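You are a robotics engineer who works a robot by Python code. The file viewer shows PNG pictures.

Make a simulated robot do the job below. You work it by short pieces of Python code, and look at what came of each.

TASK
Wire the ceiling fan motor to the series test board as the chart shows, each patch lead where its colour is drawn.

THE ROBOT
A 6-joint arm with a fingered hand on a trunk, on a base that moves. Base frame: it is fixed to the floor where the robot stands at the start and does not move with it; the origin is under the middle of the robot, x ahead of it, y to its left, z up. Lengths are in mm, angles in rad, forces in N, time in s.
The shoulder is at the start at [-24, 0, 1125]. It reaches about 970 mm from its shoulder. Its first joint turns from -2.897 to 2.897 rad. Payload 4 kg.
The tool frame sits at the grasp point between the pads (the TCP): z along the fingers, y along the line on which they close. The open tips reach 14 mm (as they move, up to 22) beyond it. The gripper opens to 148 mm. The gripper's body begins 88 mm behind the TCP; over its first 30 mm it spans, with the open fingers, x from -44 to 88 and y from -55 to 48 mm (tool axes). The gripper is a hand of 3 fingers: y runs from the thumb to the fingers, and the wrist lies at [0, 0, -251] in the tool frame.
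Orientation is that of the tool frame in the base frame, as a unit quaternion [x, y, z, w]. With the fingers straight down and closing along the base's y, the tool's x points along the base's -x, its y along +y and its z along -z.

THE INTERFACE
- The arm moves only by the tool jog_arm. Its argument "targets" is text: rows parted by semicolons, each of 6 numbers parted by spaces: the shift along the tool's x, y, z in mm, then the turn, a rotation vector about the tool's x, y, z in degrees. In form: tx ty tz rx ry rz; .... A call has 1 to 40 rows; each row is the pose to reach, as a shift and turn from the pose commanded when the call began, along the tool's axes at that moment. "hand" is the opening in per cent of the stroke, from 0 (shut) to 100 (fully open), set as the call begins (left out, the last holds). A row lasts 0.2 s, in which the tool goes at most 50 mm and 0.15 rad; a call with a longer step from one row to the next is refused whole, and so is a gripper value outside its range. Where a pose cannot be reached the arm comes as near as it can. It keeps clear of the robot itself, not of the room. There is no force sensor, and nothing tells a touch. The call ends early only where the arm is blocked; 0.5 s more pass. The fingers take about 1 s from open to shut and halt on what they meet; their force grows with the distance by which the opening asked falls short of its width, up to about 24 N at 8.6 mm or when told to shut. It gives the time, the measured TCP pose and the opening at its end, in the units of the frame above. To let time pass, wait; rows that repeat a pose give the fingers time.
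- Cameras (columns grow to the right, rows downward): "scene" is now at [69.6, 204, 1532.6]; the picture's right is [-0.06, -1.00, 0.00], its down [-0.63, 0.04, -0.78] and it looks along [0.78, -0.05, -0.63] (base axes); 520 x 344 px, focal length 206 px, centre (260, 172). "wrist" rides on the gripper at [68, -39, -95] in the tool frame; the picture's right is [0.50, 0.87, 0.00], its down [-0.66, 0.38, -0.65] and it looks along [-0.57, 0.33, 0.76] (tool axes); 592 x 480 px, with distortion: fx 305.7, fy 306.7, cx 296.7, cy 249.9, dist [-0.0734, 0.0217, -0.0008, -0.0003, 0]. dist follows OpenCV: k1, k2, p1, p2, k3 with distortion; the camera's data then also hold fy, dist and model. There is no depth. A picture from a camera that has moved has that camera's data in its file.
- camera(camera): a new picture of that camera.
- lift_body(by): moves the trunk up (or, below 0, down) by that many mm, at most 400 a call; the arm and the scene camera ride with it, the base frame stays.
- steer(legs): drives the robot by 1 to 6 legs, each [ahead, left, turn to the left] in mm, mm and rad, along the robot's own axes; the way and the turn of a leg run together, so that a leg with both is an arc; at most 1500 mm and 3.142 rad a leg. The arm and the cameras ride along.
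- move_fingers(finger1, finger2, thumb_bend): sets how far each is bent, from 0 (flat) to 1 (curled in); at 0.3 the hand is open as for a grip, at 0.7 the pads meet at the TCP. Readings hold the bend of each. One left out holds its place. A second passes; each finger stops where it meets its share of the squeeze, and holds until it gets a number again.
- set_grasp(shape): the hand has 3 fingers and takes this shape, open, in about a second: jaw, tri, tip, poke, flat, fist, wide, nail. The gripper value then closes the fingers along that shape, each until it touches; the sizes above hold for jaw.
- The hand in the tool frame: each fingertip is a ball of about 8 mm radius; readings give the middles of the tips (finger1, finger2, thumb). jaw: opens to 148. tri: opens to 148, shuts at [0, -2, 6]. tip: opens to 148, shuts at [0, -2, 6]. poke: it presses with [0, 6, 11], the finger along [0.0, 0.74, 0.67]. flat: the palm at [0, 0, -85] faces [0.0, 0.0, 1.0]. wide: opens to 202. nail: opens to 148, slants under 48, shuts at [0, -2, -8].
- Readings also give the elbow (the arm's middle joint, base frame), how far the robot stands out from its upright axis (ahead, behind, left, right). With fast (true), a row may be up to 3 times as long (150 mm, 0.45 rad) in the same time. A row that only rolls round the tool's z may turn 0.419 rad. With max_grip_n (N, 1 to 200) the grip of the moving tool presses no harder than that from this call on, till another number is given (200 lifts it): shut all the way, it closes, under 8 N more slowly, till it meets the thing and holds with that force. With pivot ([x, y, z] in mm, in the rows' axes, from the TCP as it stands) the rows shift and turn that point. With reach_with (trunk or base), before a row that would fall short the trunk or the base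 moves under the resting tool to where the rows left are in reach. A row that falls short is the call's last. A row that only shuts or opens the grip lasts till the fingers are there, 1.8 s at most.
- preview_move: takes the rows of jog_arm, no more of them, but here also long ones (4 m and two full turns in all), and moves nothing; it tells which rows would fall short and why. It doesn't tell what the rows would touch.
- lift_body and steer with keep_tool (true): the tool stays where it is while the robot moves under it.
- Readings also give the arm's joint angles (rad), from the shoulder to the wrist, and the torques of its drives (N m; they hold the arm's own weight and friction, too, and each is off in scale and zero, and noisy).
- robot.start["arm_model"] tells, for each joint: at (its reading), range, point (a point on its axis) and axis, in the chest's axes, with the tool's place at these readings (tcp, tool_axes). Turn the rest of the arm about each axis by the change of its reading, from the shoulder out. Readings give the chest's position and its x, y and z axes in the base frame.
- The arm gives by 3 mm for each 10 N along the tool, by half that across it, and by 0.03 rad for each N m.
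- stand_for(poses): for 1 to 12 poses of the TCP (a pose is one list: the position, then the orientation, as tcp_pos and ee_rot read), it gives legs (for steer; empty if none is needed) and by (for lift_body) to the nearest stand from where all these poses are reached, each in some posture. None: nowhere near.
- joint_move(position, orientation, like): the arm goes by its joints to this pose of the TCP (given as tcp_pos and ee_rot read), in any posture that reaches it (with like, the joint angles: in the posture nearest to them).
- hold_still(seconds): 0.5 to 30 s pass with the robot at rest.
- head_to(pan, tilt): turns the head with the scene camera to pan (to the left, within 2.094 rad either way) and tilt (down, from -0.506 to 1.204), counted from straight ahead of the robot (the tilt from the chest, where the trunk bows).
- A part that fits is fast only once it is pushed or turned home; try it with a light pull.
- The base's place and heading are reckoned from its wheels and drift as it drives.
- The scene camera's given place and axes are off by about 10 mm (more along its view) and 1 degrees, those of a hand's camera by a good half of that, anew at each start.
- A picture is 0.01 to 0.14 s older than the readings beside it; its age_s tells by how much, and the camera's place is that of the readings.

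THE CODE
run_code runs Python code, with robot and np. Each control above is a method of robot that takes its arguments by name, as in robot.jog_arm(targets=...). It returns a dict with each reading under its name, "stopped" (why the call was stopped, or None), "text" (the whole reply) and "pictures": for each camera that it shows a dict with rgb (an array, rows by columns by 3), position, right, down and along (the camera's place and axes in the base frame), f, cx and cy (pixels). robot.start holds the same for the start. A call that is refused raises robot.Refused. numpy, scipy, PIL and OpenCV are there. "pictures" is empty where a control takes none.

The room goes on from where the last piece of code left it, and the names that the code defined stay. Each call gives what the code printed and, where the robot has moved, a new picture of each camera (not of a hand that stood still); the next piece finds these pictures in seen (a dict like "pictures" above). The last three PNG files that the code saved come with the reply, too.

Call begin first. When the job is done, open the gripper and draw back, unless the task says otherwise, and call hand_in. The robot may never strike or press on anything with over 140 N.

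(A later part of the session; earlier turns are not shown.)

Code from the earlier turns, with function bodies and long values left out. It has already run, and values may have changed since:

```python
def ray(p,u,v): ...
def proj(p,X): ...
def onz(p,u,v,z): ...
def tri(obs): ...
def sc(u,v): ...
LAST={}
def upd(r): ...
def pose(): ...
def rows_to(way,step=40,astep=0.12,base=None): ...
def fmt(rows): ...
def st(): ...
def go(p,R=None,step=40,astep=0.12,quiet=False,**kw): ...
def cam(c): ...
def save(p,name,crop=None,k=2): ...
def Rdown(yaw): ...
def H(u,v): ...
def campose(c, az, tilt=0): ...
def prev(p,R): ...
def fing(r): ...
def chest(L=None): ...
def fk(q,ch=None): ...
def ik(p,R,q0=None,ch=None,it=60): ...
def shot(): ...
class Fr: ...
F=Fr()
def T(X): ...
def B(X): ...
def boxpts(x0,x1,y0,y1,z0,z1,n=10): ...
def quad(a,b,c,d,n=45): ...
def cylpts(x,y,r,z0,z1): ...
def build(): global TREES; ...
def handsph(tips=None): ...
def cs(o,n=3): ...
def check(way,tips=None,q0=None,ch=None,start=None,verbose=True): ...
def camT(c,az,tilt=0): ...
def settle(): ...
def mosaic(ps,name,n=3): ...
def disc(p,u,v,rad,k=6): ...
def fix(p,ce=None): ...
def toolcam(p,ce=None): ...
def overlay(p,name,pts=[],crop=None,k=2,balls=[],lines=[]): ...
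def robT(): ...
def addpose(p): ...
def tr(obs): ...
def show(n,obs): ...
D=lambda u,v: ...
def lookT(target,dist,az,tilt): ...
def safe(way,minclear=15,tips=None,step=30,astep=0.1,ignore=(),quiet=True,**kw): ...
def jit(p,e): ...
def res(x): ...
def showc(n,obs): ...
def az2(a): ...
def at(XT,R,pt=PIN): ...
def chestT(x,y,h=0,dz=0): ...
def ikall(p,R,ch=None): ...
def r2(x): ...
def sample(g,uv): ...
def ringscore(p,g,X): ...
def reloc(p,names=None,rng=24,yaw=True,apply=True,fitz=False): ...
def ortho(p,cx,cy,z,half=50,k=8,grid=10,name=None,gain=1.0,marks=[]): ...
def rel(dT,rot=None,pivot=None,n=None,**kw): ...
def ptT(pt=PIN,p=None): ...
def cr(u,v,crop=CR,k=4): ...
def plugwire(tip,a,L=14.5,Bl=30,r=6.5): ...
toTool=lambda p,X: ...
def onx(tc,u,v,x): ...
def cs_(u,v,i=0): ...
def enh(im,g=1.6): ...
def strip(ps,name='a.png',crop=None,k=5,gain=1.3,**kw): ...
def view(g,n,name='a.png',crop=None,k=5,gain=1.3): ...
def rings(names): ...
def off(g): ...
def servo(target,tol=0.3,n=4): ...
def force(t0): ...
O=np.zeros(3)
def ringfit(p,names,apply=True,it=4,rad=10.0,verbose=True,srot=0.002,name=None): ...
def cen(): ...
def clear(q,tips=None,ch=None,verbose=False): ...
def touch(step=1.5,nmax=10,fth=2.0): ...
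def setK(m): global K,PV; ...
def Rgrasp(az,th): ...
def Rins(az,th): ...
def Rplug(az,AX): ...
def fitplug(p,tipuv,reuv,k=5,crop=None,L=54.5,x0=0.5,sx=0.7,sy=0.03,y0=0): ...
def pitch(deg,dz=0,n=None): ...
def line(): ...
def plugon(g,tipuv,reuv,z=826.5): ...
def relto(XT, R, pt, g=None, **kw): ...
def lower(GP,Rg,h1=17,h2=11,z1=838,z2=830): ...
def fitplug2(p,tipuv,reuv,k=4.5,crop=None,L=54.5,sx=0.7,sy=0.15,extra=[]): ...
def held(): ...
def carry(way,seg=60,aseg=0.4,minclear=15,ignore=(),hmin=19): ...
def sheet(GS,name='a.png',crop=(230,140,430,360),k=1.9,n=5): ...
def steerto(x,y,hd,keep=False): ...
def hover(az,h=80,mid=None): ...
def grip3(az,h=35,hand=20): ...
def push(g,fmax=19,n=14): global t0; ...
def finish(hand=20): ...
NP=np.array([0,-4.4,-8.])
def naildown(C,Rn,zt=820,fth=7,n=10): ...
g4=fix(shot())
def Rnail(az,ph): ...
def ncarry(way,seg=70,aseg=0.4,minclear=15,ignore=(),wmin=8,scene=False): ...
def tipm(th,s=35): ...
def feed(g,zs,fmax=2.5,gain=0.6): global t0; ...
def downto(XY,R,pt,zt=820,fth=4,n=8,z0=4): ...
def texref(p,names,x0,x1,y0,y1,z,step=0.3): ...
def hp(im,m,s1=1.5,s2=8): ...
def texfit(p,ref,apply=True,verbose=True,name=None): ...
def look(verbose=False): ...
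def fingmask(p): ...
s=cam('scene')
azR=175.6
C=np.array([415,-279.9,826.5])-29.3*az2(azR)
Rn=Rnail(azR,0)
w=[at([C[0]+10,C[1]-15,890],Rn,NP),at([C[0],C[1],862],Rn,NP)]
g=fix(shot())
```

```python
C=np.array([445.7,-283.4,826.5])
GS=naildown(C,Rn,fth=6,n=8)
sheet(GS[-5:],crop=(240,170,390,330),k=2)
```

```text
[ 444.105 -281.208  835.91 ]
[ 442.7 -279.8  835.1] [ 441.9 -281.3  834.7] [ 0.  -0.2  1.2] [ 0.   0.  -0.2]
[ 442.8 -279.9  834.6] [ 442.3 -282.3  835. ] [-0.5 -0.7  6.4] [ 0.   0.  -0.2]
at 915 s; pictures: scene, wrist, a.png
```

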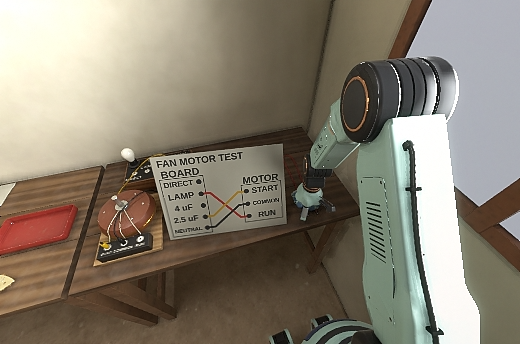

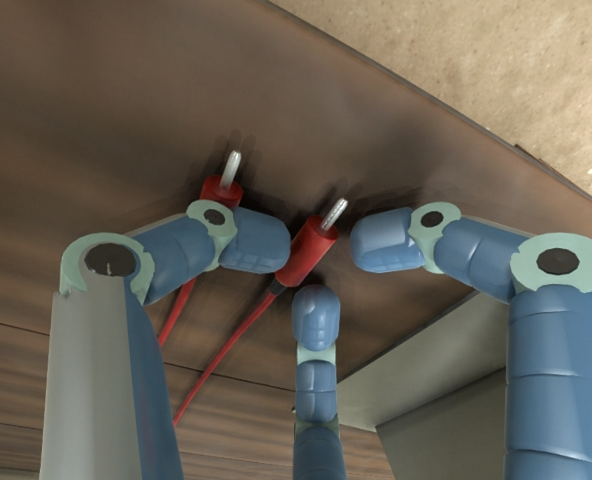

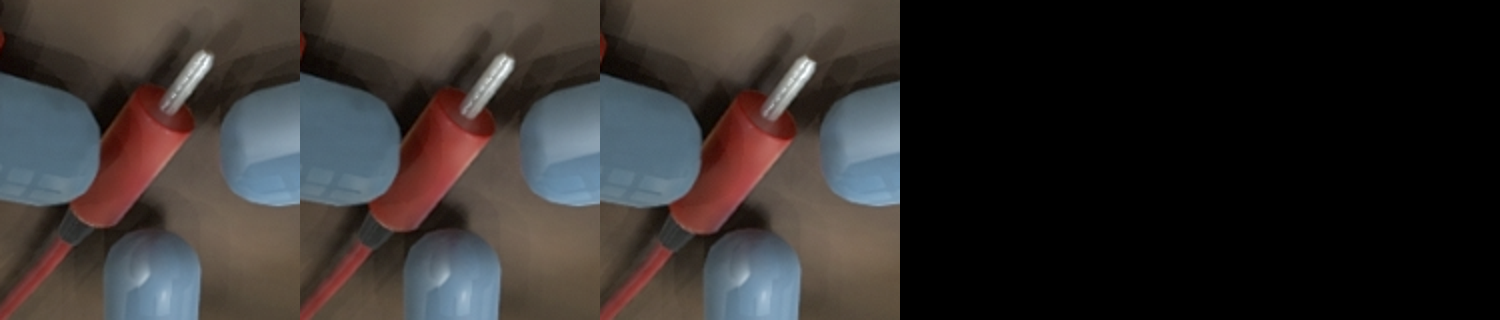

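```python
rel([0,0,10]);upd(robot.jog_arm(targets='0 0 0 0 0 0',hand=13));settle();g=fix(shot());line()
ortho(g,C[0],C[1]-15,826.5,half=50,k=9,name='b.png',gain=1.5,marks=[C[:2]])
for i in range(2):
    relto([C[0],C[1]+1.2,839],Rn,NP);settle();g=fix(shot());print(ptT(NP,g))
t0=np.array(LAST['joint torques']);GS=[g]
for i in range(8):
    rel([0,0,-1.5]);f=force(t0);g=fix(shot());GS.append(g);print(ptT(NP).round(1),ptT(NP,g).round(1),f)
    if f[2]>5: break
sheet(GS[-5:],crop=(200,140,390,330),k=1.6)
```

```text
[ 443.4 -271.5  822. ] w 18.1 [[14.6, 9.4, -8.1], [-15.3, 9.5, -7.4], [-0.4, -17.2, -7.4]] [0.7, 0.7, 0.58] [0.39, -18.67, 0.23, -4.13, -0.02, -0.05, 0.07]
[ 447.552 -280.47   838.264]
[ 445.641 -282.005  838.258]
[ 444.8 -281.   839.4] [ 446.  -282.2  837.4] [-0.4 -0.   0.2]
[ 443.6 -282.3  838.1] [ 444.  -282.9  836.7] [-0.1  0.2  0.6]
[ 443.1 -281.1  837.1] [ 443.7 -281.7  834.6] [-0.2 -0.1 -0. ]
[ 443.3 -281.6  834.7] [ 444.4 -282.9  833.9] [-0.7 -0.5  4.7]
[ 443.3 -281.7  834.3] [ 444.3 -282.4  833. ] [-0.6  0.   6.5]
at 922 s; pictures: scene, wrist, b.png, a.png
```

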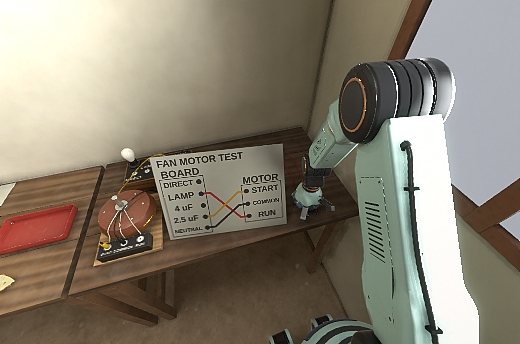

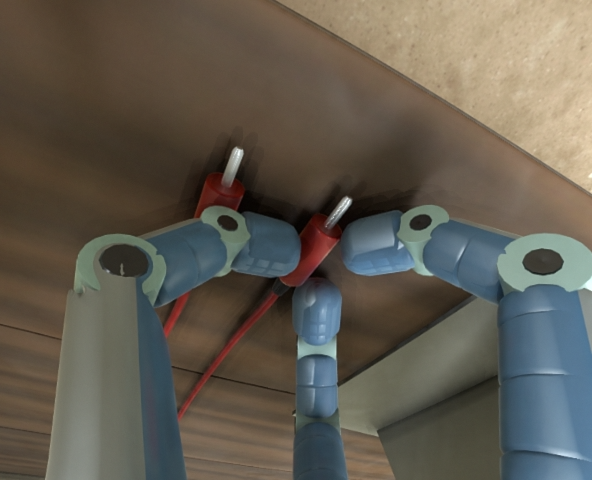

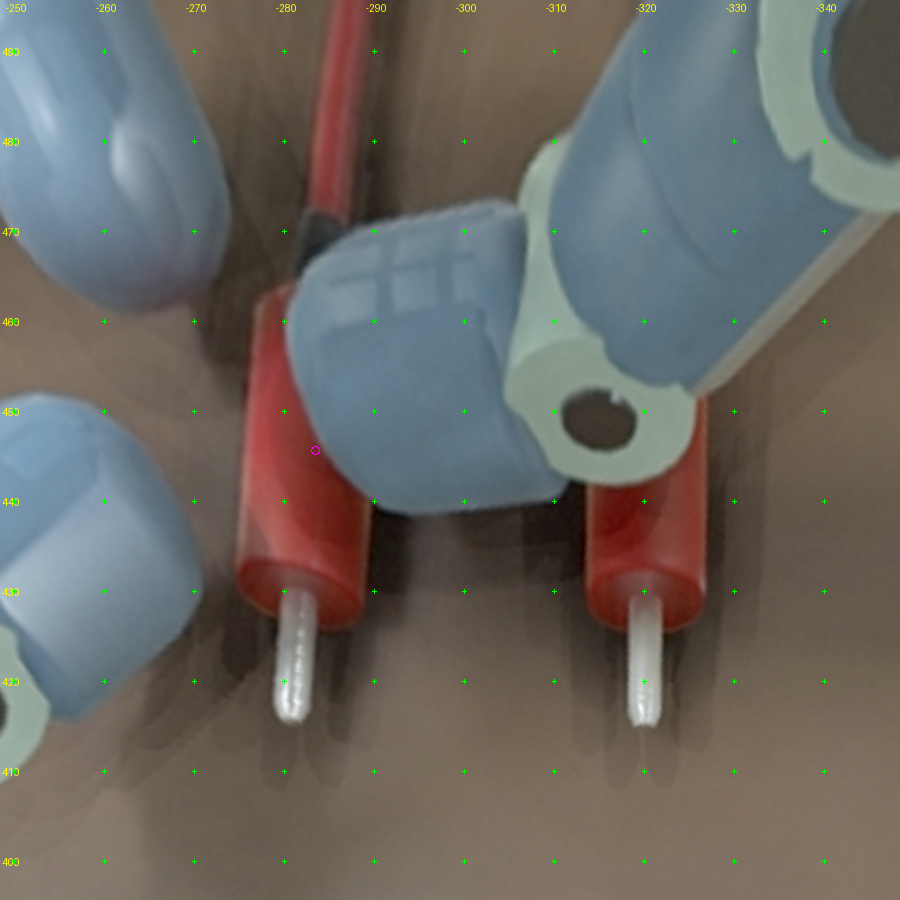

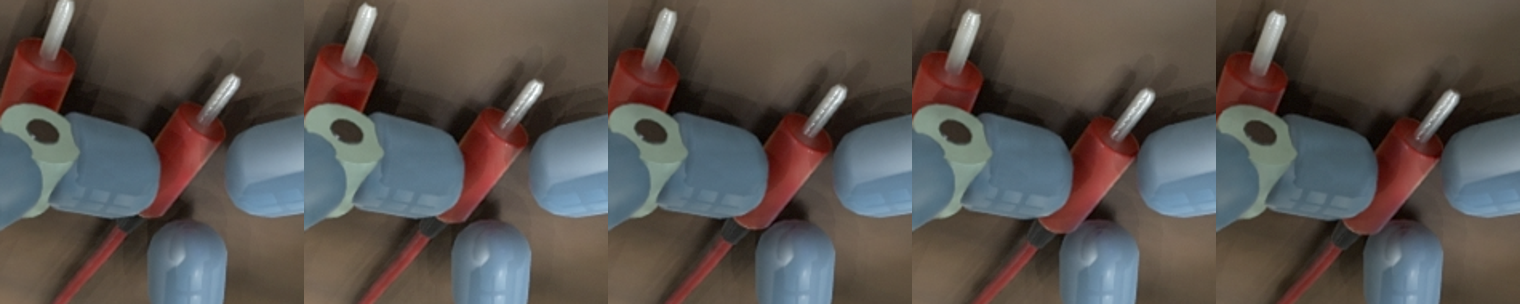

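```python
upd(robot.jog_arm(targets='0 0 0 0 0 0',hand=0,max_grip_n=5));line();g2=fix(shot())
rel([0,-3,14],n=2);settle();line();g3=fix(shot())
strip([g2,g3,g4],crop=(230,160,400,340),k=3);print(ptT(NP))
```

```text
[ 445.4 -271.4  812.4] w 11.7 [[11.2, 8.2, -7.9], [-8.7, 8.3, -7.7], [-0.3, -16.6, -7.7]] [0.72, 0.73, 0.59] [0.74, -16.87, 0.22, -3.3, -0.05, -0.01, 0.1]
[ 442.5 -274.2  826.1] w 11.6 [[8.3, 8.4, -8.2], [-8.5, 6.3, -8.9], [0.2, -16.9, -7.2]] [0.73, 0.74, 0.59] [0.4, -18.53, 0.31, -4.22, -0.02, -0.08, 0.1]
[ 441.837 -284.038  847.589]
at 924 s; pictures: scene, wrist, a.png
```

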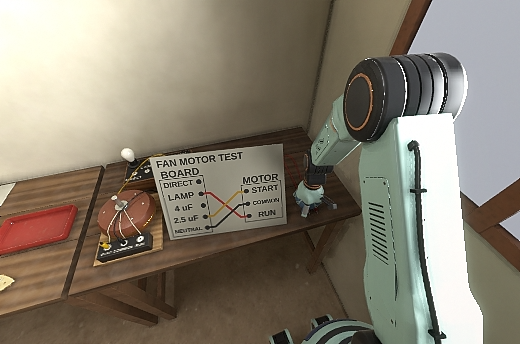

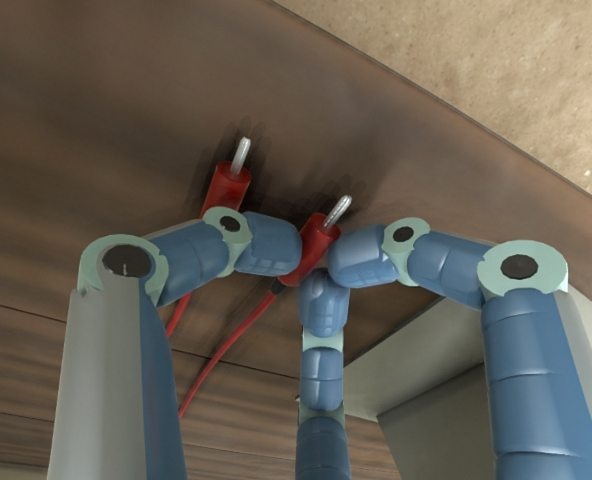

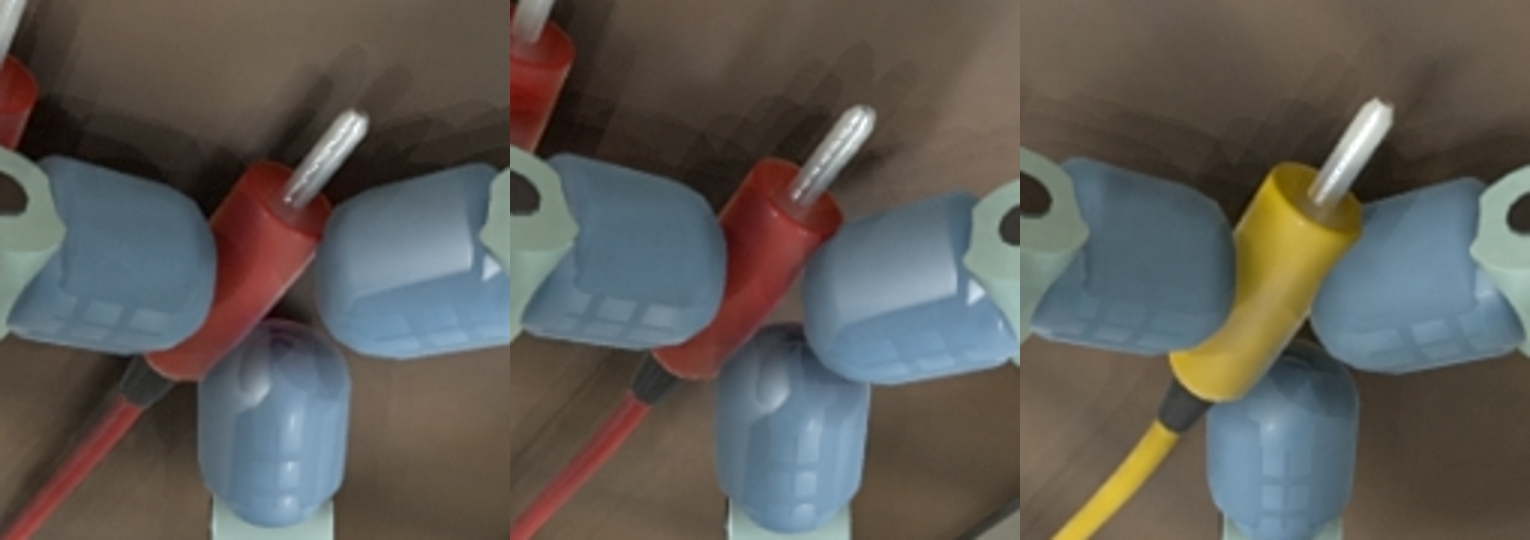

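```python
relto([416,-280,842],Rn,NP);settle();relto([416,-280,835],Rn,NP);settle();print(ptT(NP))
upd(robot.jog_arm(targets='0 0 0 0 0 0',hand=17));settle();g=fix(shot());print(ptT(NP,g))
t0=np.array(LAST['joint torques']);GS=[g]
for i in range(8):
    rel([0,0,-1.5]);f=force(t0);g=fix(shot());GS.append(g);print(ptT(NP).round(1),ptT(NP,g).round(1),f)
    if f[2]>5: break
sheet(GS[-5:],crop=(200,140,390,330),k=1.6);ortho(g,416,-290,826.5,half=50,k=9,name='b.png',gain=1.5,marks=[ptT(NP,g)[:2]])
```

```text
[ 415.4   -279.858  835.693]
[ 417.16  -281.324  834.068]
[ 415.4 -280.5  834.3] [ 417.1 -282.   832.6] [-0.2 -0.  -0.3]
[ 415.3 -281.7  832.8] [ 415.6 -282.8  831.5] [ 0.4  0.3 -1.1]
[ 416.2 -281.9  830.5] [ 416.1 -282.7  830. ] [ 0.2  0.1 -0.9]
[ 415.6 -280.2  828.8] [ 417.1 -284.2  828.7] [-0.2  0.4  0.4]
[ 415.9 -279.8  828.2] [ 417.  -283.4  826.8] [ 0.  -0.1  0.3]
[ 415.9 -279.8  828.1] [ 417.  -283.4  826.8] [-0.4  0.3  3.7]
[ 415.9 -279.8  827.7] [ 416.9 -282.9  826.1] [-0.4  0.1  7.2]
at 932 s; pictures: scene, wrist, a.png, b.png
```

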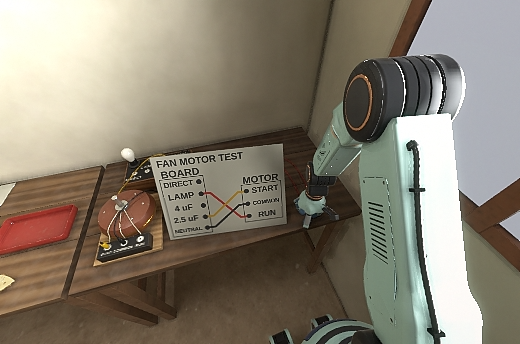

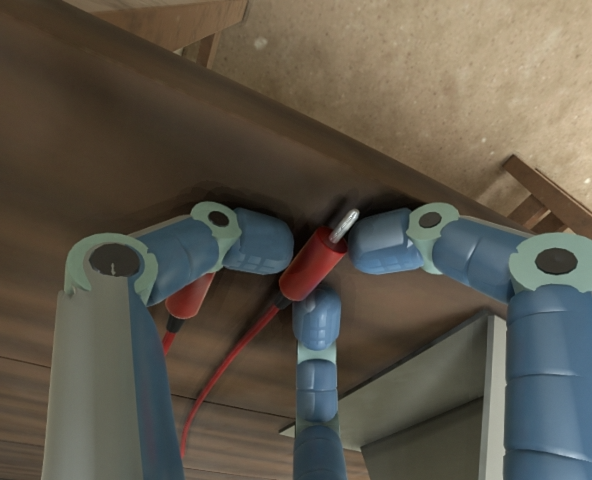

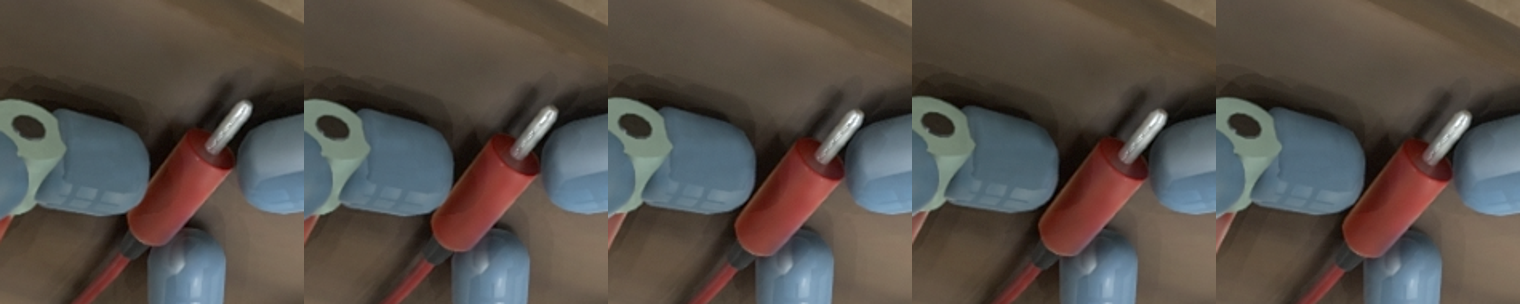

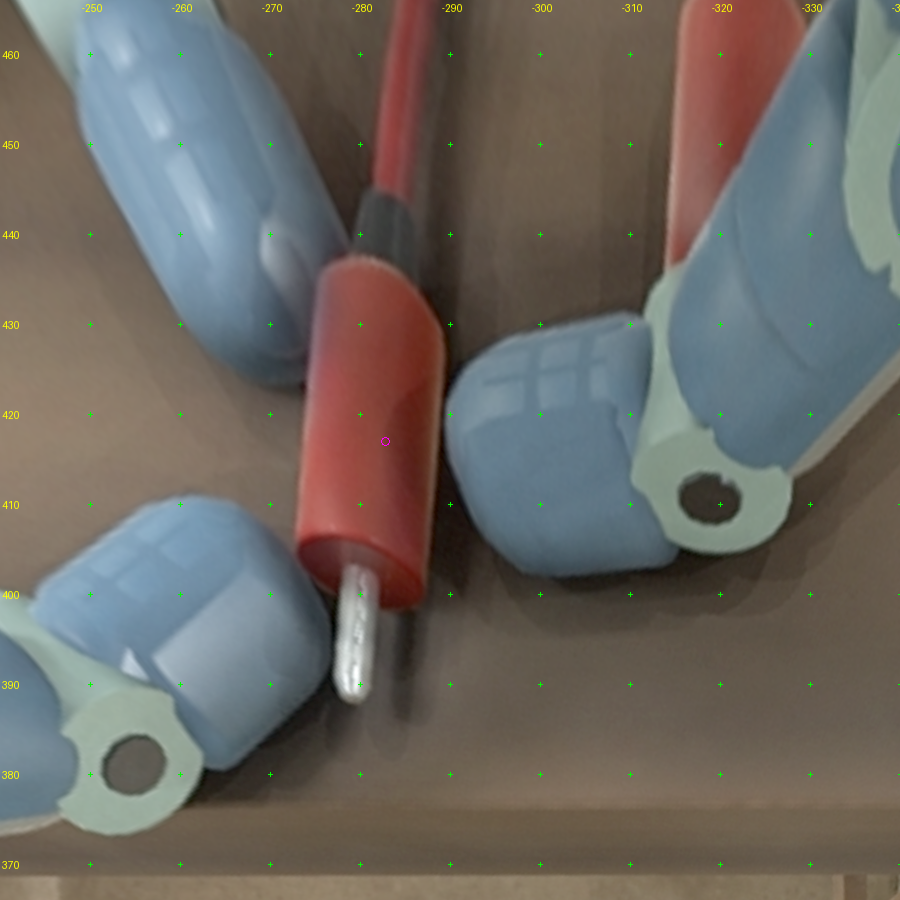

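```python
rel([0,0,2]);upd(robot.jog_arm(targets='0 0 0 0 0 0',hand=0,max_grip_n=5));line();g2=fix(shot())
rel([4,-3,16],n=2);settle();line();g3=fix(shot())
upd(robot.jog_arm(targets='0 0 0 0 0 0',hand=0,max_grip_n=10));upd(robot.hold_still(seconds=1.5));line();g5=fix(shot())
strip([g2,g3,g5],crop=(230,160,400,340),k=3);print(ptT(NP))
```

```text
[ 415.9 -272.2  805.7] w 18.2 [[12.6, 8.4, -9.1], [-11.8, 8.0, -9.5], [0.0, -17.1, -8.8]] [0.72, 0.72, 0.58] [0.39, -17.87, 0.17, -3.39, -0.07, -0.07, 0.13]
[ 421.5 -274.1  823. ] w 17.2 [[11.3, 7.9, -9.7], [-11.8, 8.0, -9.5], [0.4, -16.6, -7.2]] [0.72, 0.72, 0.58] [0.37, -17.76, 0.31, -3.78, -0.02, -0.07, 0.1]
[ 421.4 -274.   822.9] w 14.0 [[8.3, 6.7, -11.3], [-7.2, 6.7, -11.2], [-0.4, -16.6, -9.0]] [0.74, 0.74, 0.58] [0.29, -17.87, 0.29, -3.83, -0.02, -0.05, 0.1]
[ 420.536 -283.78   844.403]
at 938 s; pictures: scene, wrist, a.png
```

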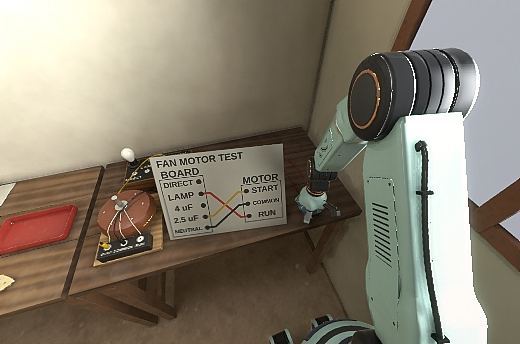

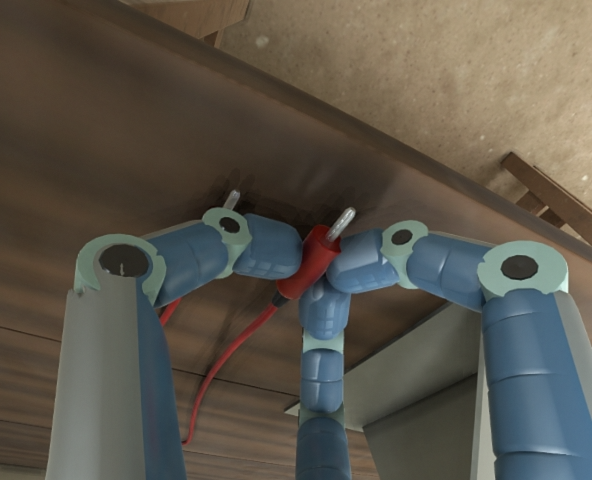

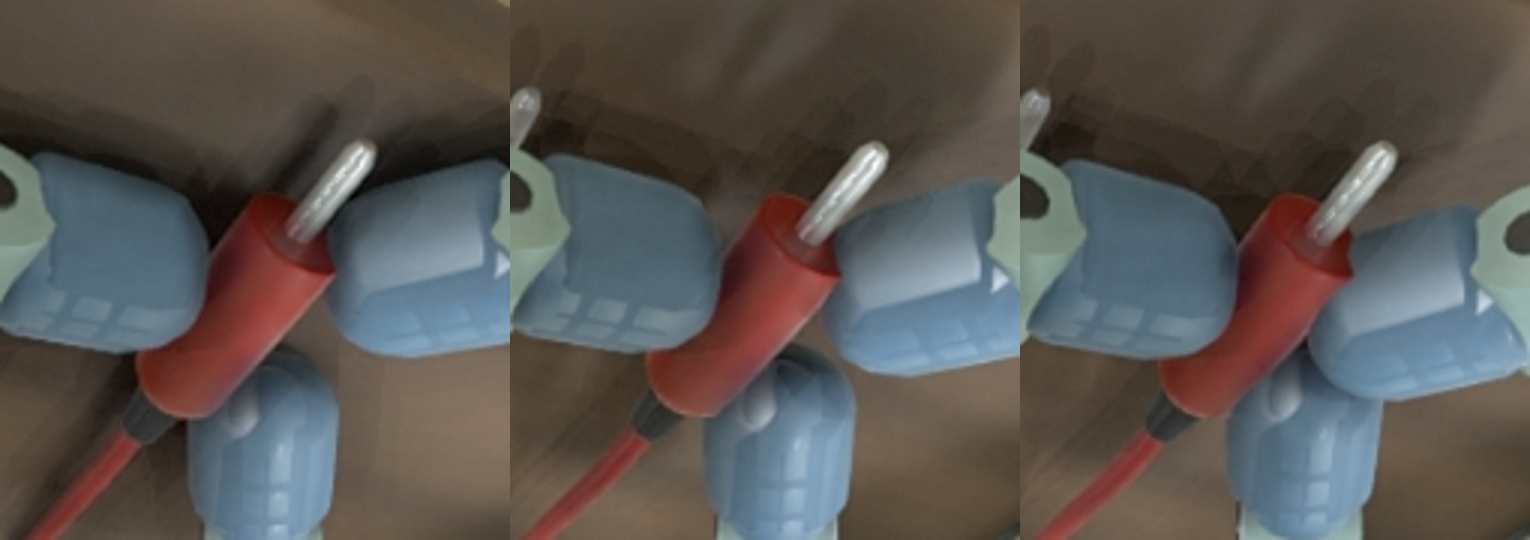

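```python
W=[at([450,-315,900],Rnail(172,0),NP),at([520,-345,1000],Rnail(130,5),NP),at([600,-345,1140],Rnail(65,18),NP),at([650,-340,1300],Rnail(20,55),NP),at([665,-335,1450],Rnail(0,80),NP),at([690,-335,1590],Rnail(0,90),NP)]
check(W)
GS=ncarry(W[:4],seg=90,aseg=0.5,minclear=12,ignore=[('fing','table')])
sheet(GS[-10:],crop=(200,150,420,400),k=1.4);upd(robot.head_to(pan=-0.35,tilt=0.55))
```

```text
ikerr 0.0 q [0.39 0.17 1.04 1.06 0.43 0.6 ] hand-rightwall:19 arm-rightwall:19 fing-table:45 fing-chart:49
ikerr 0.0 q [0.5  0.24 1.38 0.98 0.89 0.31] hand-rightwall:19 arm-rightwall:19 fing-table:45 fing-chart:49
[ 449. -315.  897.] 14.0 | [ 484. -330.  951.] 14.0 | [ 522. -345.  999.] 14.0 | [ 545. -346. 1047.] 14.1 | [ 573. -345. 1094.] 14.1 | [ 601. -347. 1139.] 14.1 | [ 616. -343. 1195.] 14.1 | [ 633. -342. 1247.] 14.1 | [ 651. -341. 1298.] 14.1 |
at 955 s; pictures: scene, wrist, a.png
```

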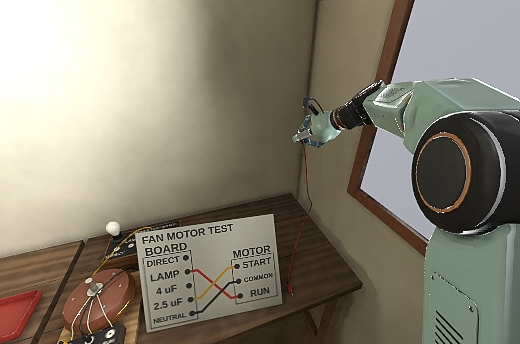

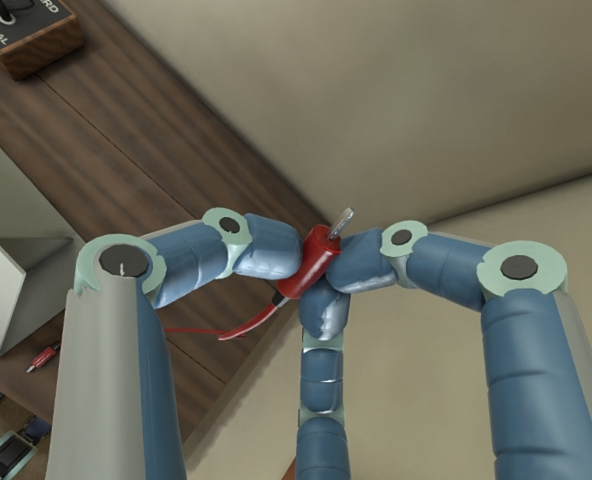

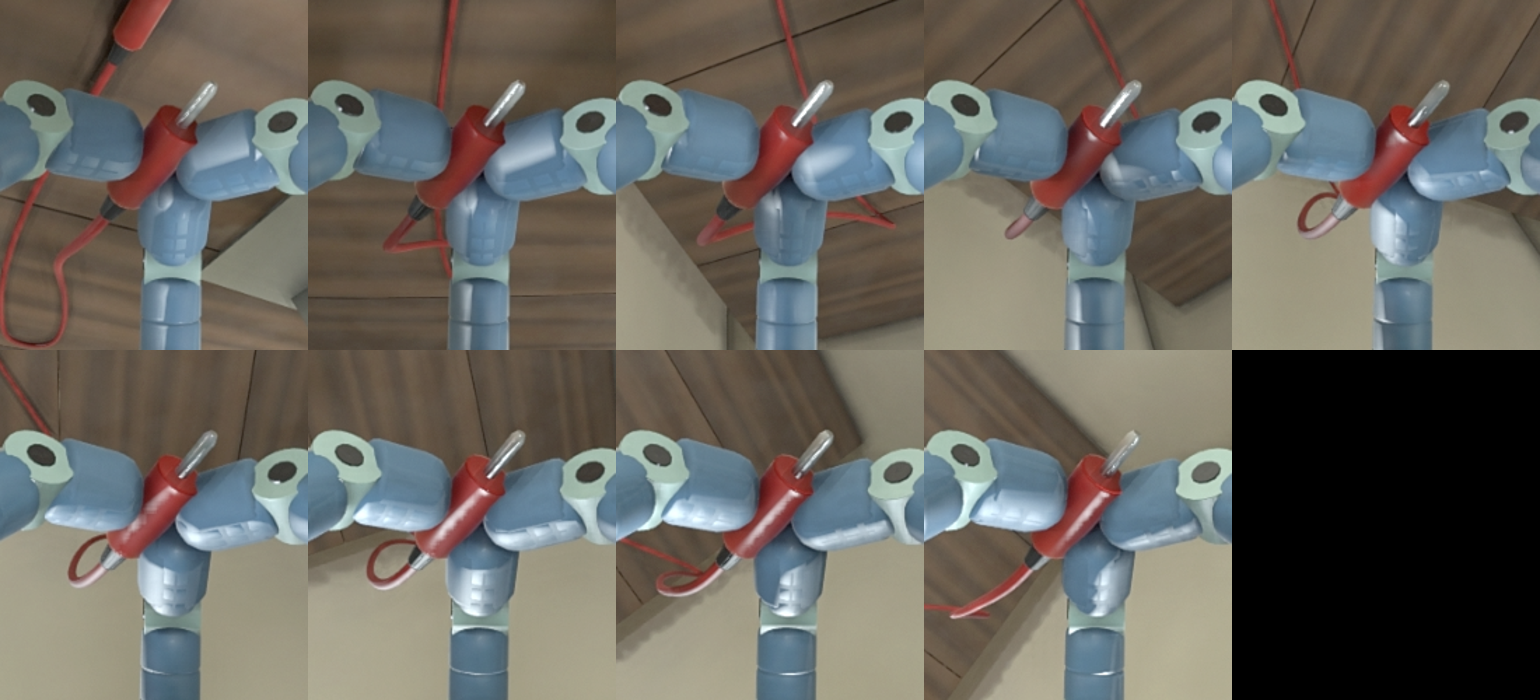

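```python
SS=[]
for w in [at([655,-338,1380],Rnail(8,70),NP),at([665,-335,1450],Rnail(0,80),NP),at([690,-335,1490],Rnail(0,88),NP),at([705,-335,1530],Rnail(0,90),NP),at([710,-335,1590],Rnail(0,90),NP)]:
    GS=ncarry([w],seg=90,minclear=12);settle();SS.append(cam('scene'))
sheet(SS,crop=(220,0,380,320),k=1.9,n=5)
```

```text
ikerr 0.0 q [0.46 0.1  1.51 1.25 0.61 0.23] hand-rightwall:51 arm-rightwall:51 fing-rightwall:115 fing-chart:265
[ 655. -336. 1381.] 14.1 | 
ikerr 0.0 q [0.4  0.05 1.48 1.38 0.39 0.19] hand-rightwall:97 arm-rightwall:97 fing-rightwall:138 fing-backwall:288
[ 664. -335. 1450.] 14.1 | 
ikerr 0.0 q [ 0.38  0.11  1.39  1.66  0.37 -0.05] hand-rightwall:114 arm-rightwall:114 fing-rightwall:142 fing-backwall:263
[ 691. -334. 1489.] 14.1 | 
ikerr 0.0 q [0.37 0.16 1.22 1.46 0.36 0.17] hand-rightwall:114 arm-rightwall:114 fing-rightwall:142 fing-backwall:248
[ 705. -335. 1531.] 14.1 | 
ikerr 0.0 q [0.37 0.23 0.94 0.98 0.44 0.69] hand-rightwall:113 arm-rightwall:113 fing-rightwall:141 fing-backwall:243
[ 710. -335. 1591.] 14.1 |
at 969 s; pictures: scene, wrist, a.png
```

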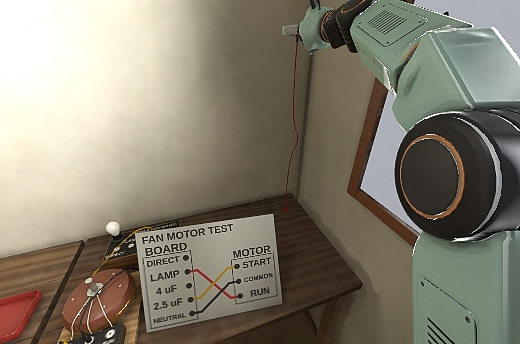

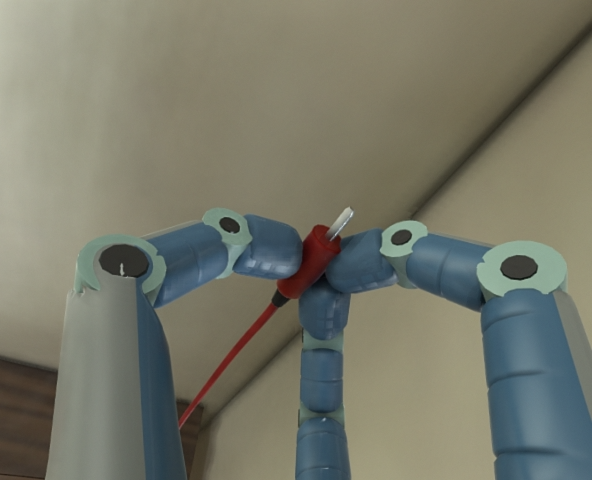

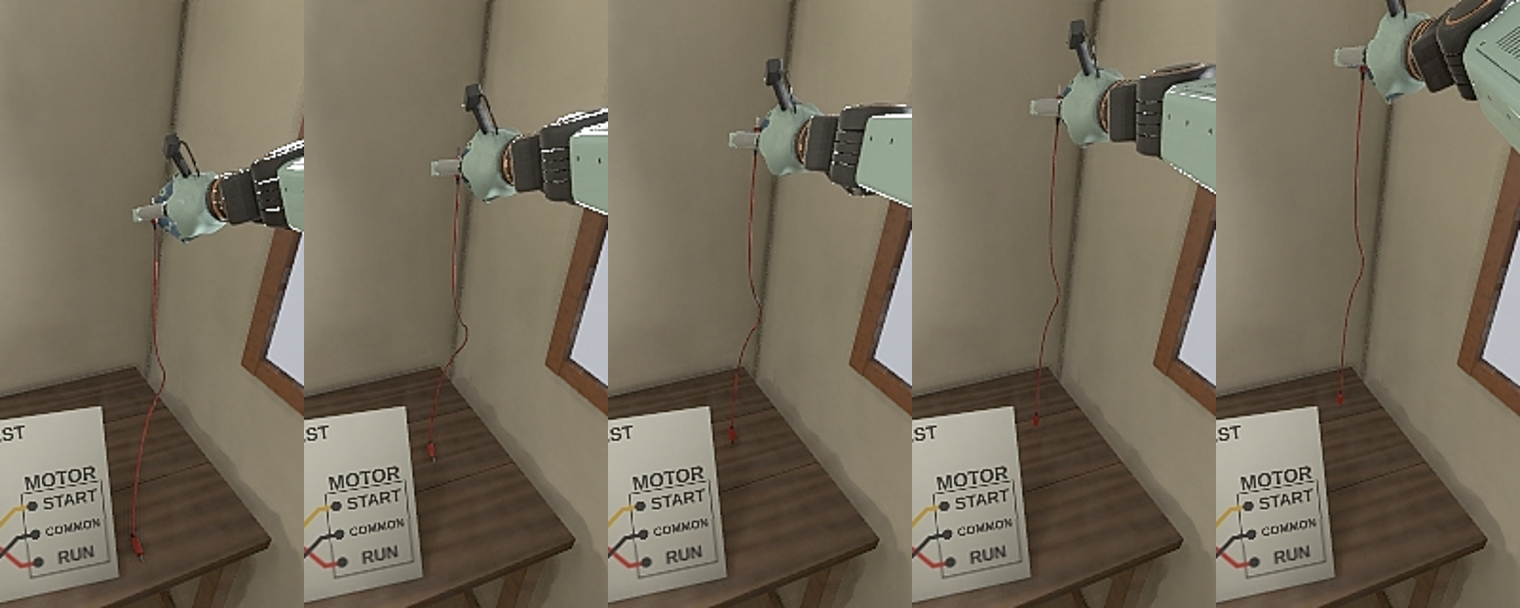

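```python
W=[at([650,-385,1540],Rnail(0,90),NP),at([650,-385,1495],Rnail(0,90),NP),at([690,-375,1440],Rnail(0,85),NP),at([760,-350,1340],Rnail(5,75),NP)]
check(W);upd(robot.hold_still(seconds=4));SS=[]
for w in W:
    GS=ncarry([w],seg=120,minclear=15);upd(robot.hold_still(seconds=1.5));SS.append(cam('scene'))
sheet(SS,crop=(220,0,380,320),k=2.3,n=4)
```

```text
ikerr 0.0 q [0.38 0.37 1.27 1.43 0.45 0.08] hand-rightwall:64 arm-rightwall:64 fing-rightwall:92 fing-backwall:192
ikerr 0.0 q [0.53 0.08 1.32 1.54 0.52 0.11] hand-rightwall:64 arm-rightwall:64 fing-rightwall:92 fing-backwall:263
[ 651. -385. 1540.] 14.1 | 
ikerr 0.0 q [ 0.53  0.07  1.47  1.77  0.52 -0.16] hand-rightwall:64 arm-rightwall:64 fing-rightwall:92 fing-backwall:303
[ 649. -384. 1495.] 14.1 | 
ikerr 0.0 q [ 0.46  0.16  1.44  1.73  0.45 -0.15] hand-rightwall:69 arm-rightwall:69 fing-rightwall:97 fing-backwall:263
[ 692. -376. 1438.] 14.1 | 
ikerr 0.0 q [0.38 0.37 1.27 1.43 0.45 0.08] hand-rightwall:74 arm-rightwall:74 fing-rightwall:107 fing-backwall:192
[ 725. -362. 1391.] 14.1 | [ 759. -348. 1341.] 14.1 |
at 988 s; pictures: scene, wrist, a.png
```

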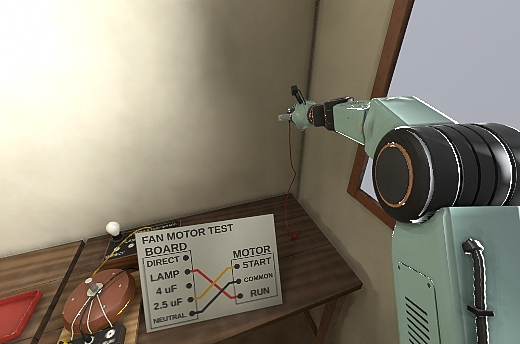

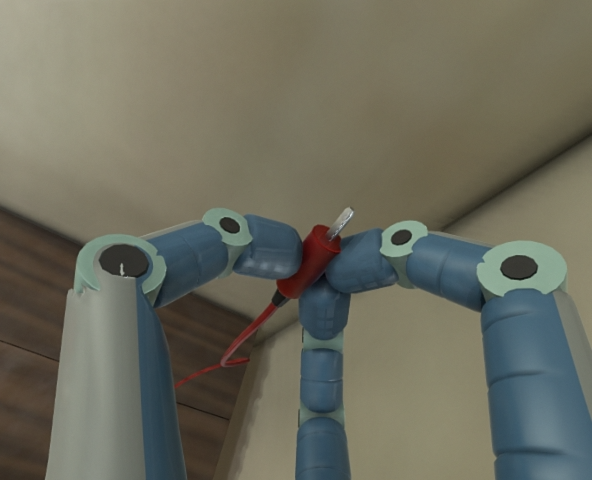

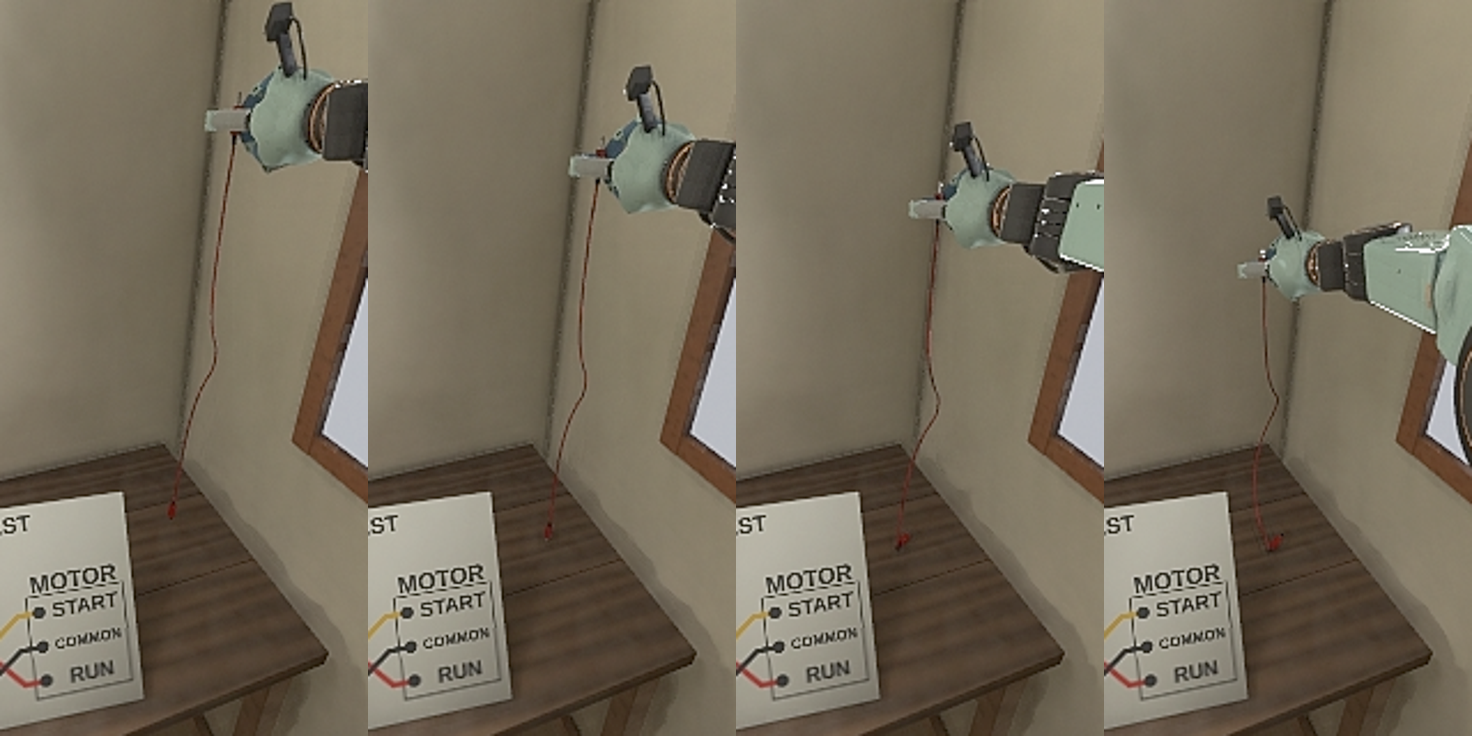

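```python
steerto(205,-130,0,keep=True);print(LAST['grip_width']);upd(robot.head_to(pan=-0.2,tilt=0.7))
W=[at([830,-310,1230],Rnail(15,62),NP),at([840,-230,1120],Rnail(42,48),NP),at([835,-140,1010],Rnail(65,33),NP),at([828,-45,895],Rnail(85,12),NP),at([822,20,850],Rnail(90,0),NP)]
check(W);SS=[]
for w in W:
    GS=ncarry([w],seg=200);settle();SS.append(GS[-1])
sheet(SS,crop=(0,0,592,480),k=0.85,n=3)
```

```text
(array([ 202.446, -125.453]), np.float64(1.1972445414299386)) None
14.1
ikerr 0.0 q [-0.21  0.99  1.03 -0.03  0.99  0.24] fing-table:23 hand-plugN:28 fing-board:40 hand-board:44
ikerr 0.0 q [ 0.55  0.27  1.62  1.39  0.74 -0.12] hand-rightwall:80 arm-rightwall:80 fing-backwall:114 fing-rightwall:129
[ 832. -311. 1231.] 14.1 | 
ikerr 0.0 q [ 0.44  0.5   1.41  1.03  0.99 -0.13] hand-rightwall:83 arm-rightwall:83 fing-backwall:84 hand-backwall:130
[ 833. -270. 1175.] 14.1 | [ 840. -232. 1120.] 14.1 | 
ikerr 0.0 q [ 0.24  0.69  1.27  0.71  1.04 -0.15] fing-backwall:81 hand-backwall:96 hand-rightwall:113 arm-rightwall:113
[ 837. -183. 1063.] 14.1 | [ 835. -141. 1012.] 14.1 | 
ikerr 0.0 q [-0.03  0.88  1.13  0.24  0.98  0.  ] fing-table:68 hand-backwall:70 arm-backwall:70 fing-backwall:81
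[831. -92. 952.] 14.1 | [829. -46. 894.] 14.1 | 
ikerr 0.0 q [-0.21  0.99  1.03 -0.03  0.99  0.24] fing-table:23 hand-plugN:28 fing-board:40 hand-board:44
[820.  20. 852.] 14.1 |
at 1013 s; pictures: scene, wrist, a.png
```

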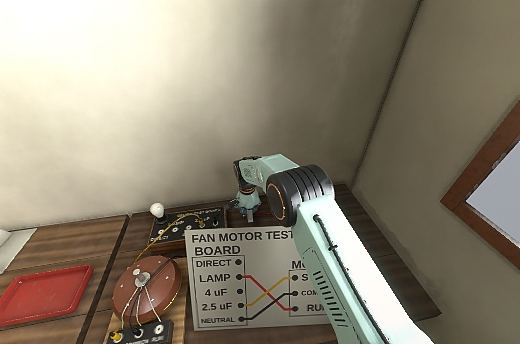

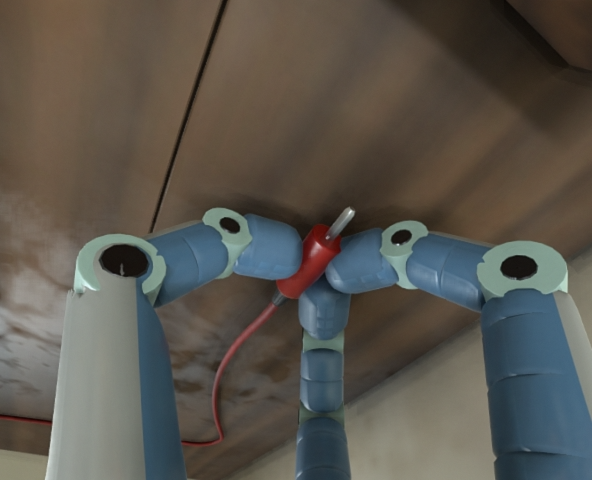

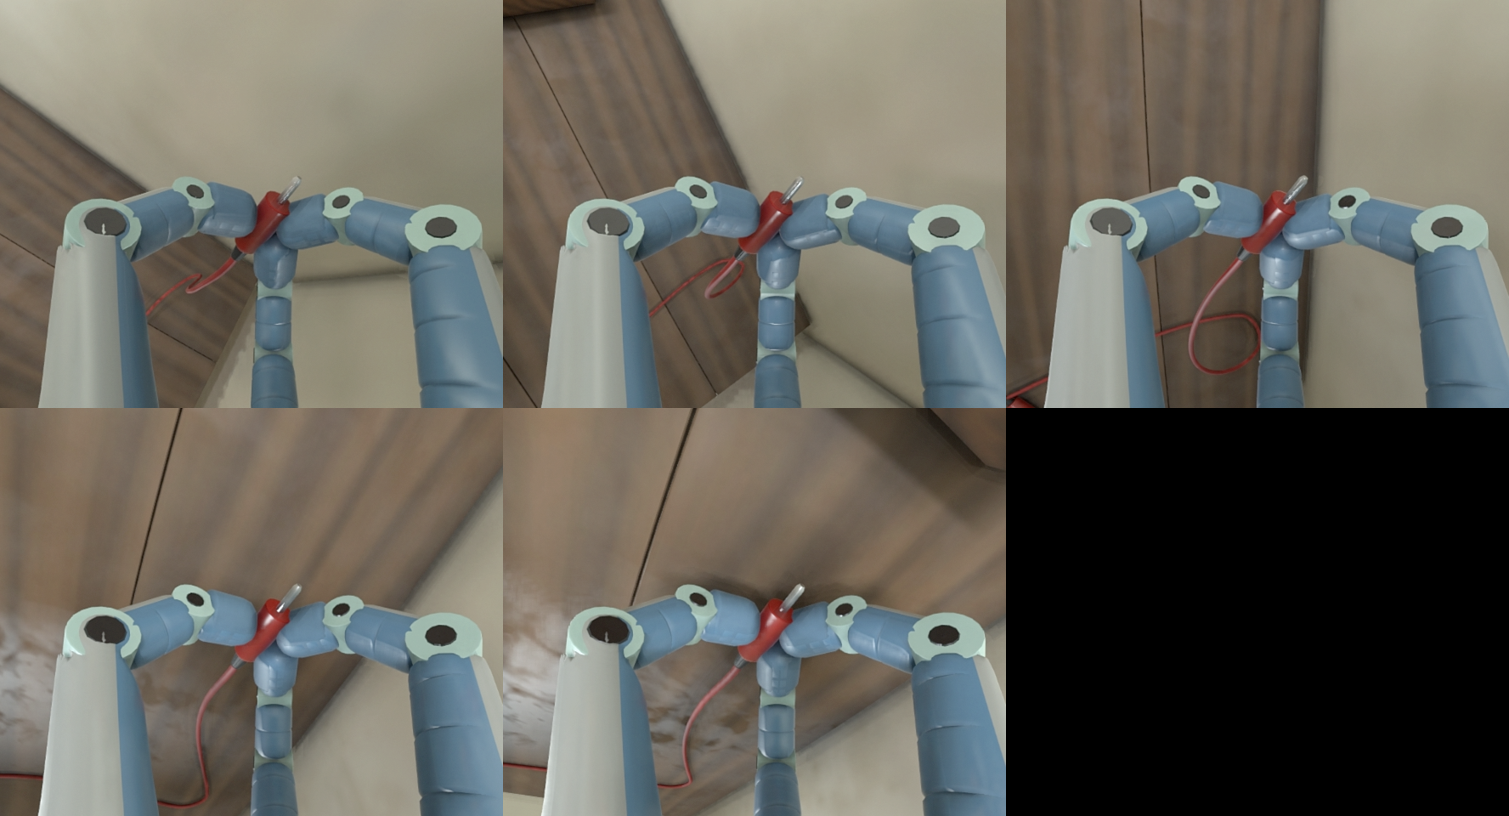

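```python
relto([818,28,838],Rnail(90,0),NP);settle();relto([818,28,829.5],Rnail(90,0),NP);settle();g=fix(shot());print(ptT(NP,g))
upd(robot.jog_arm(targets='0 0 0 0 0 0',hand=15));upd(robot.hold_still(seconds=1.5));g1=fix(shot());upd(robot.jog_arm(targets='0 0 0 0 0 0',hand=20));rel([0,0,70]);upd(robot.hold_still(seconds=1.5));g2=fix(shot())
strip([g,g1,g2],crop=(200,100,400,340),k=2.5);ortho(g2,780,-170,823,half=260,k=2,grid=20,name='b.png',gain=1.4)
```

```text
[818.147  27.573 829.435]
at 1022 s; pictures: scene, wrist, a.png, b.png
```

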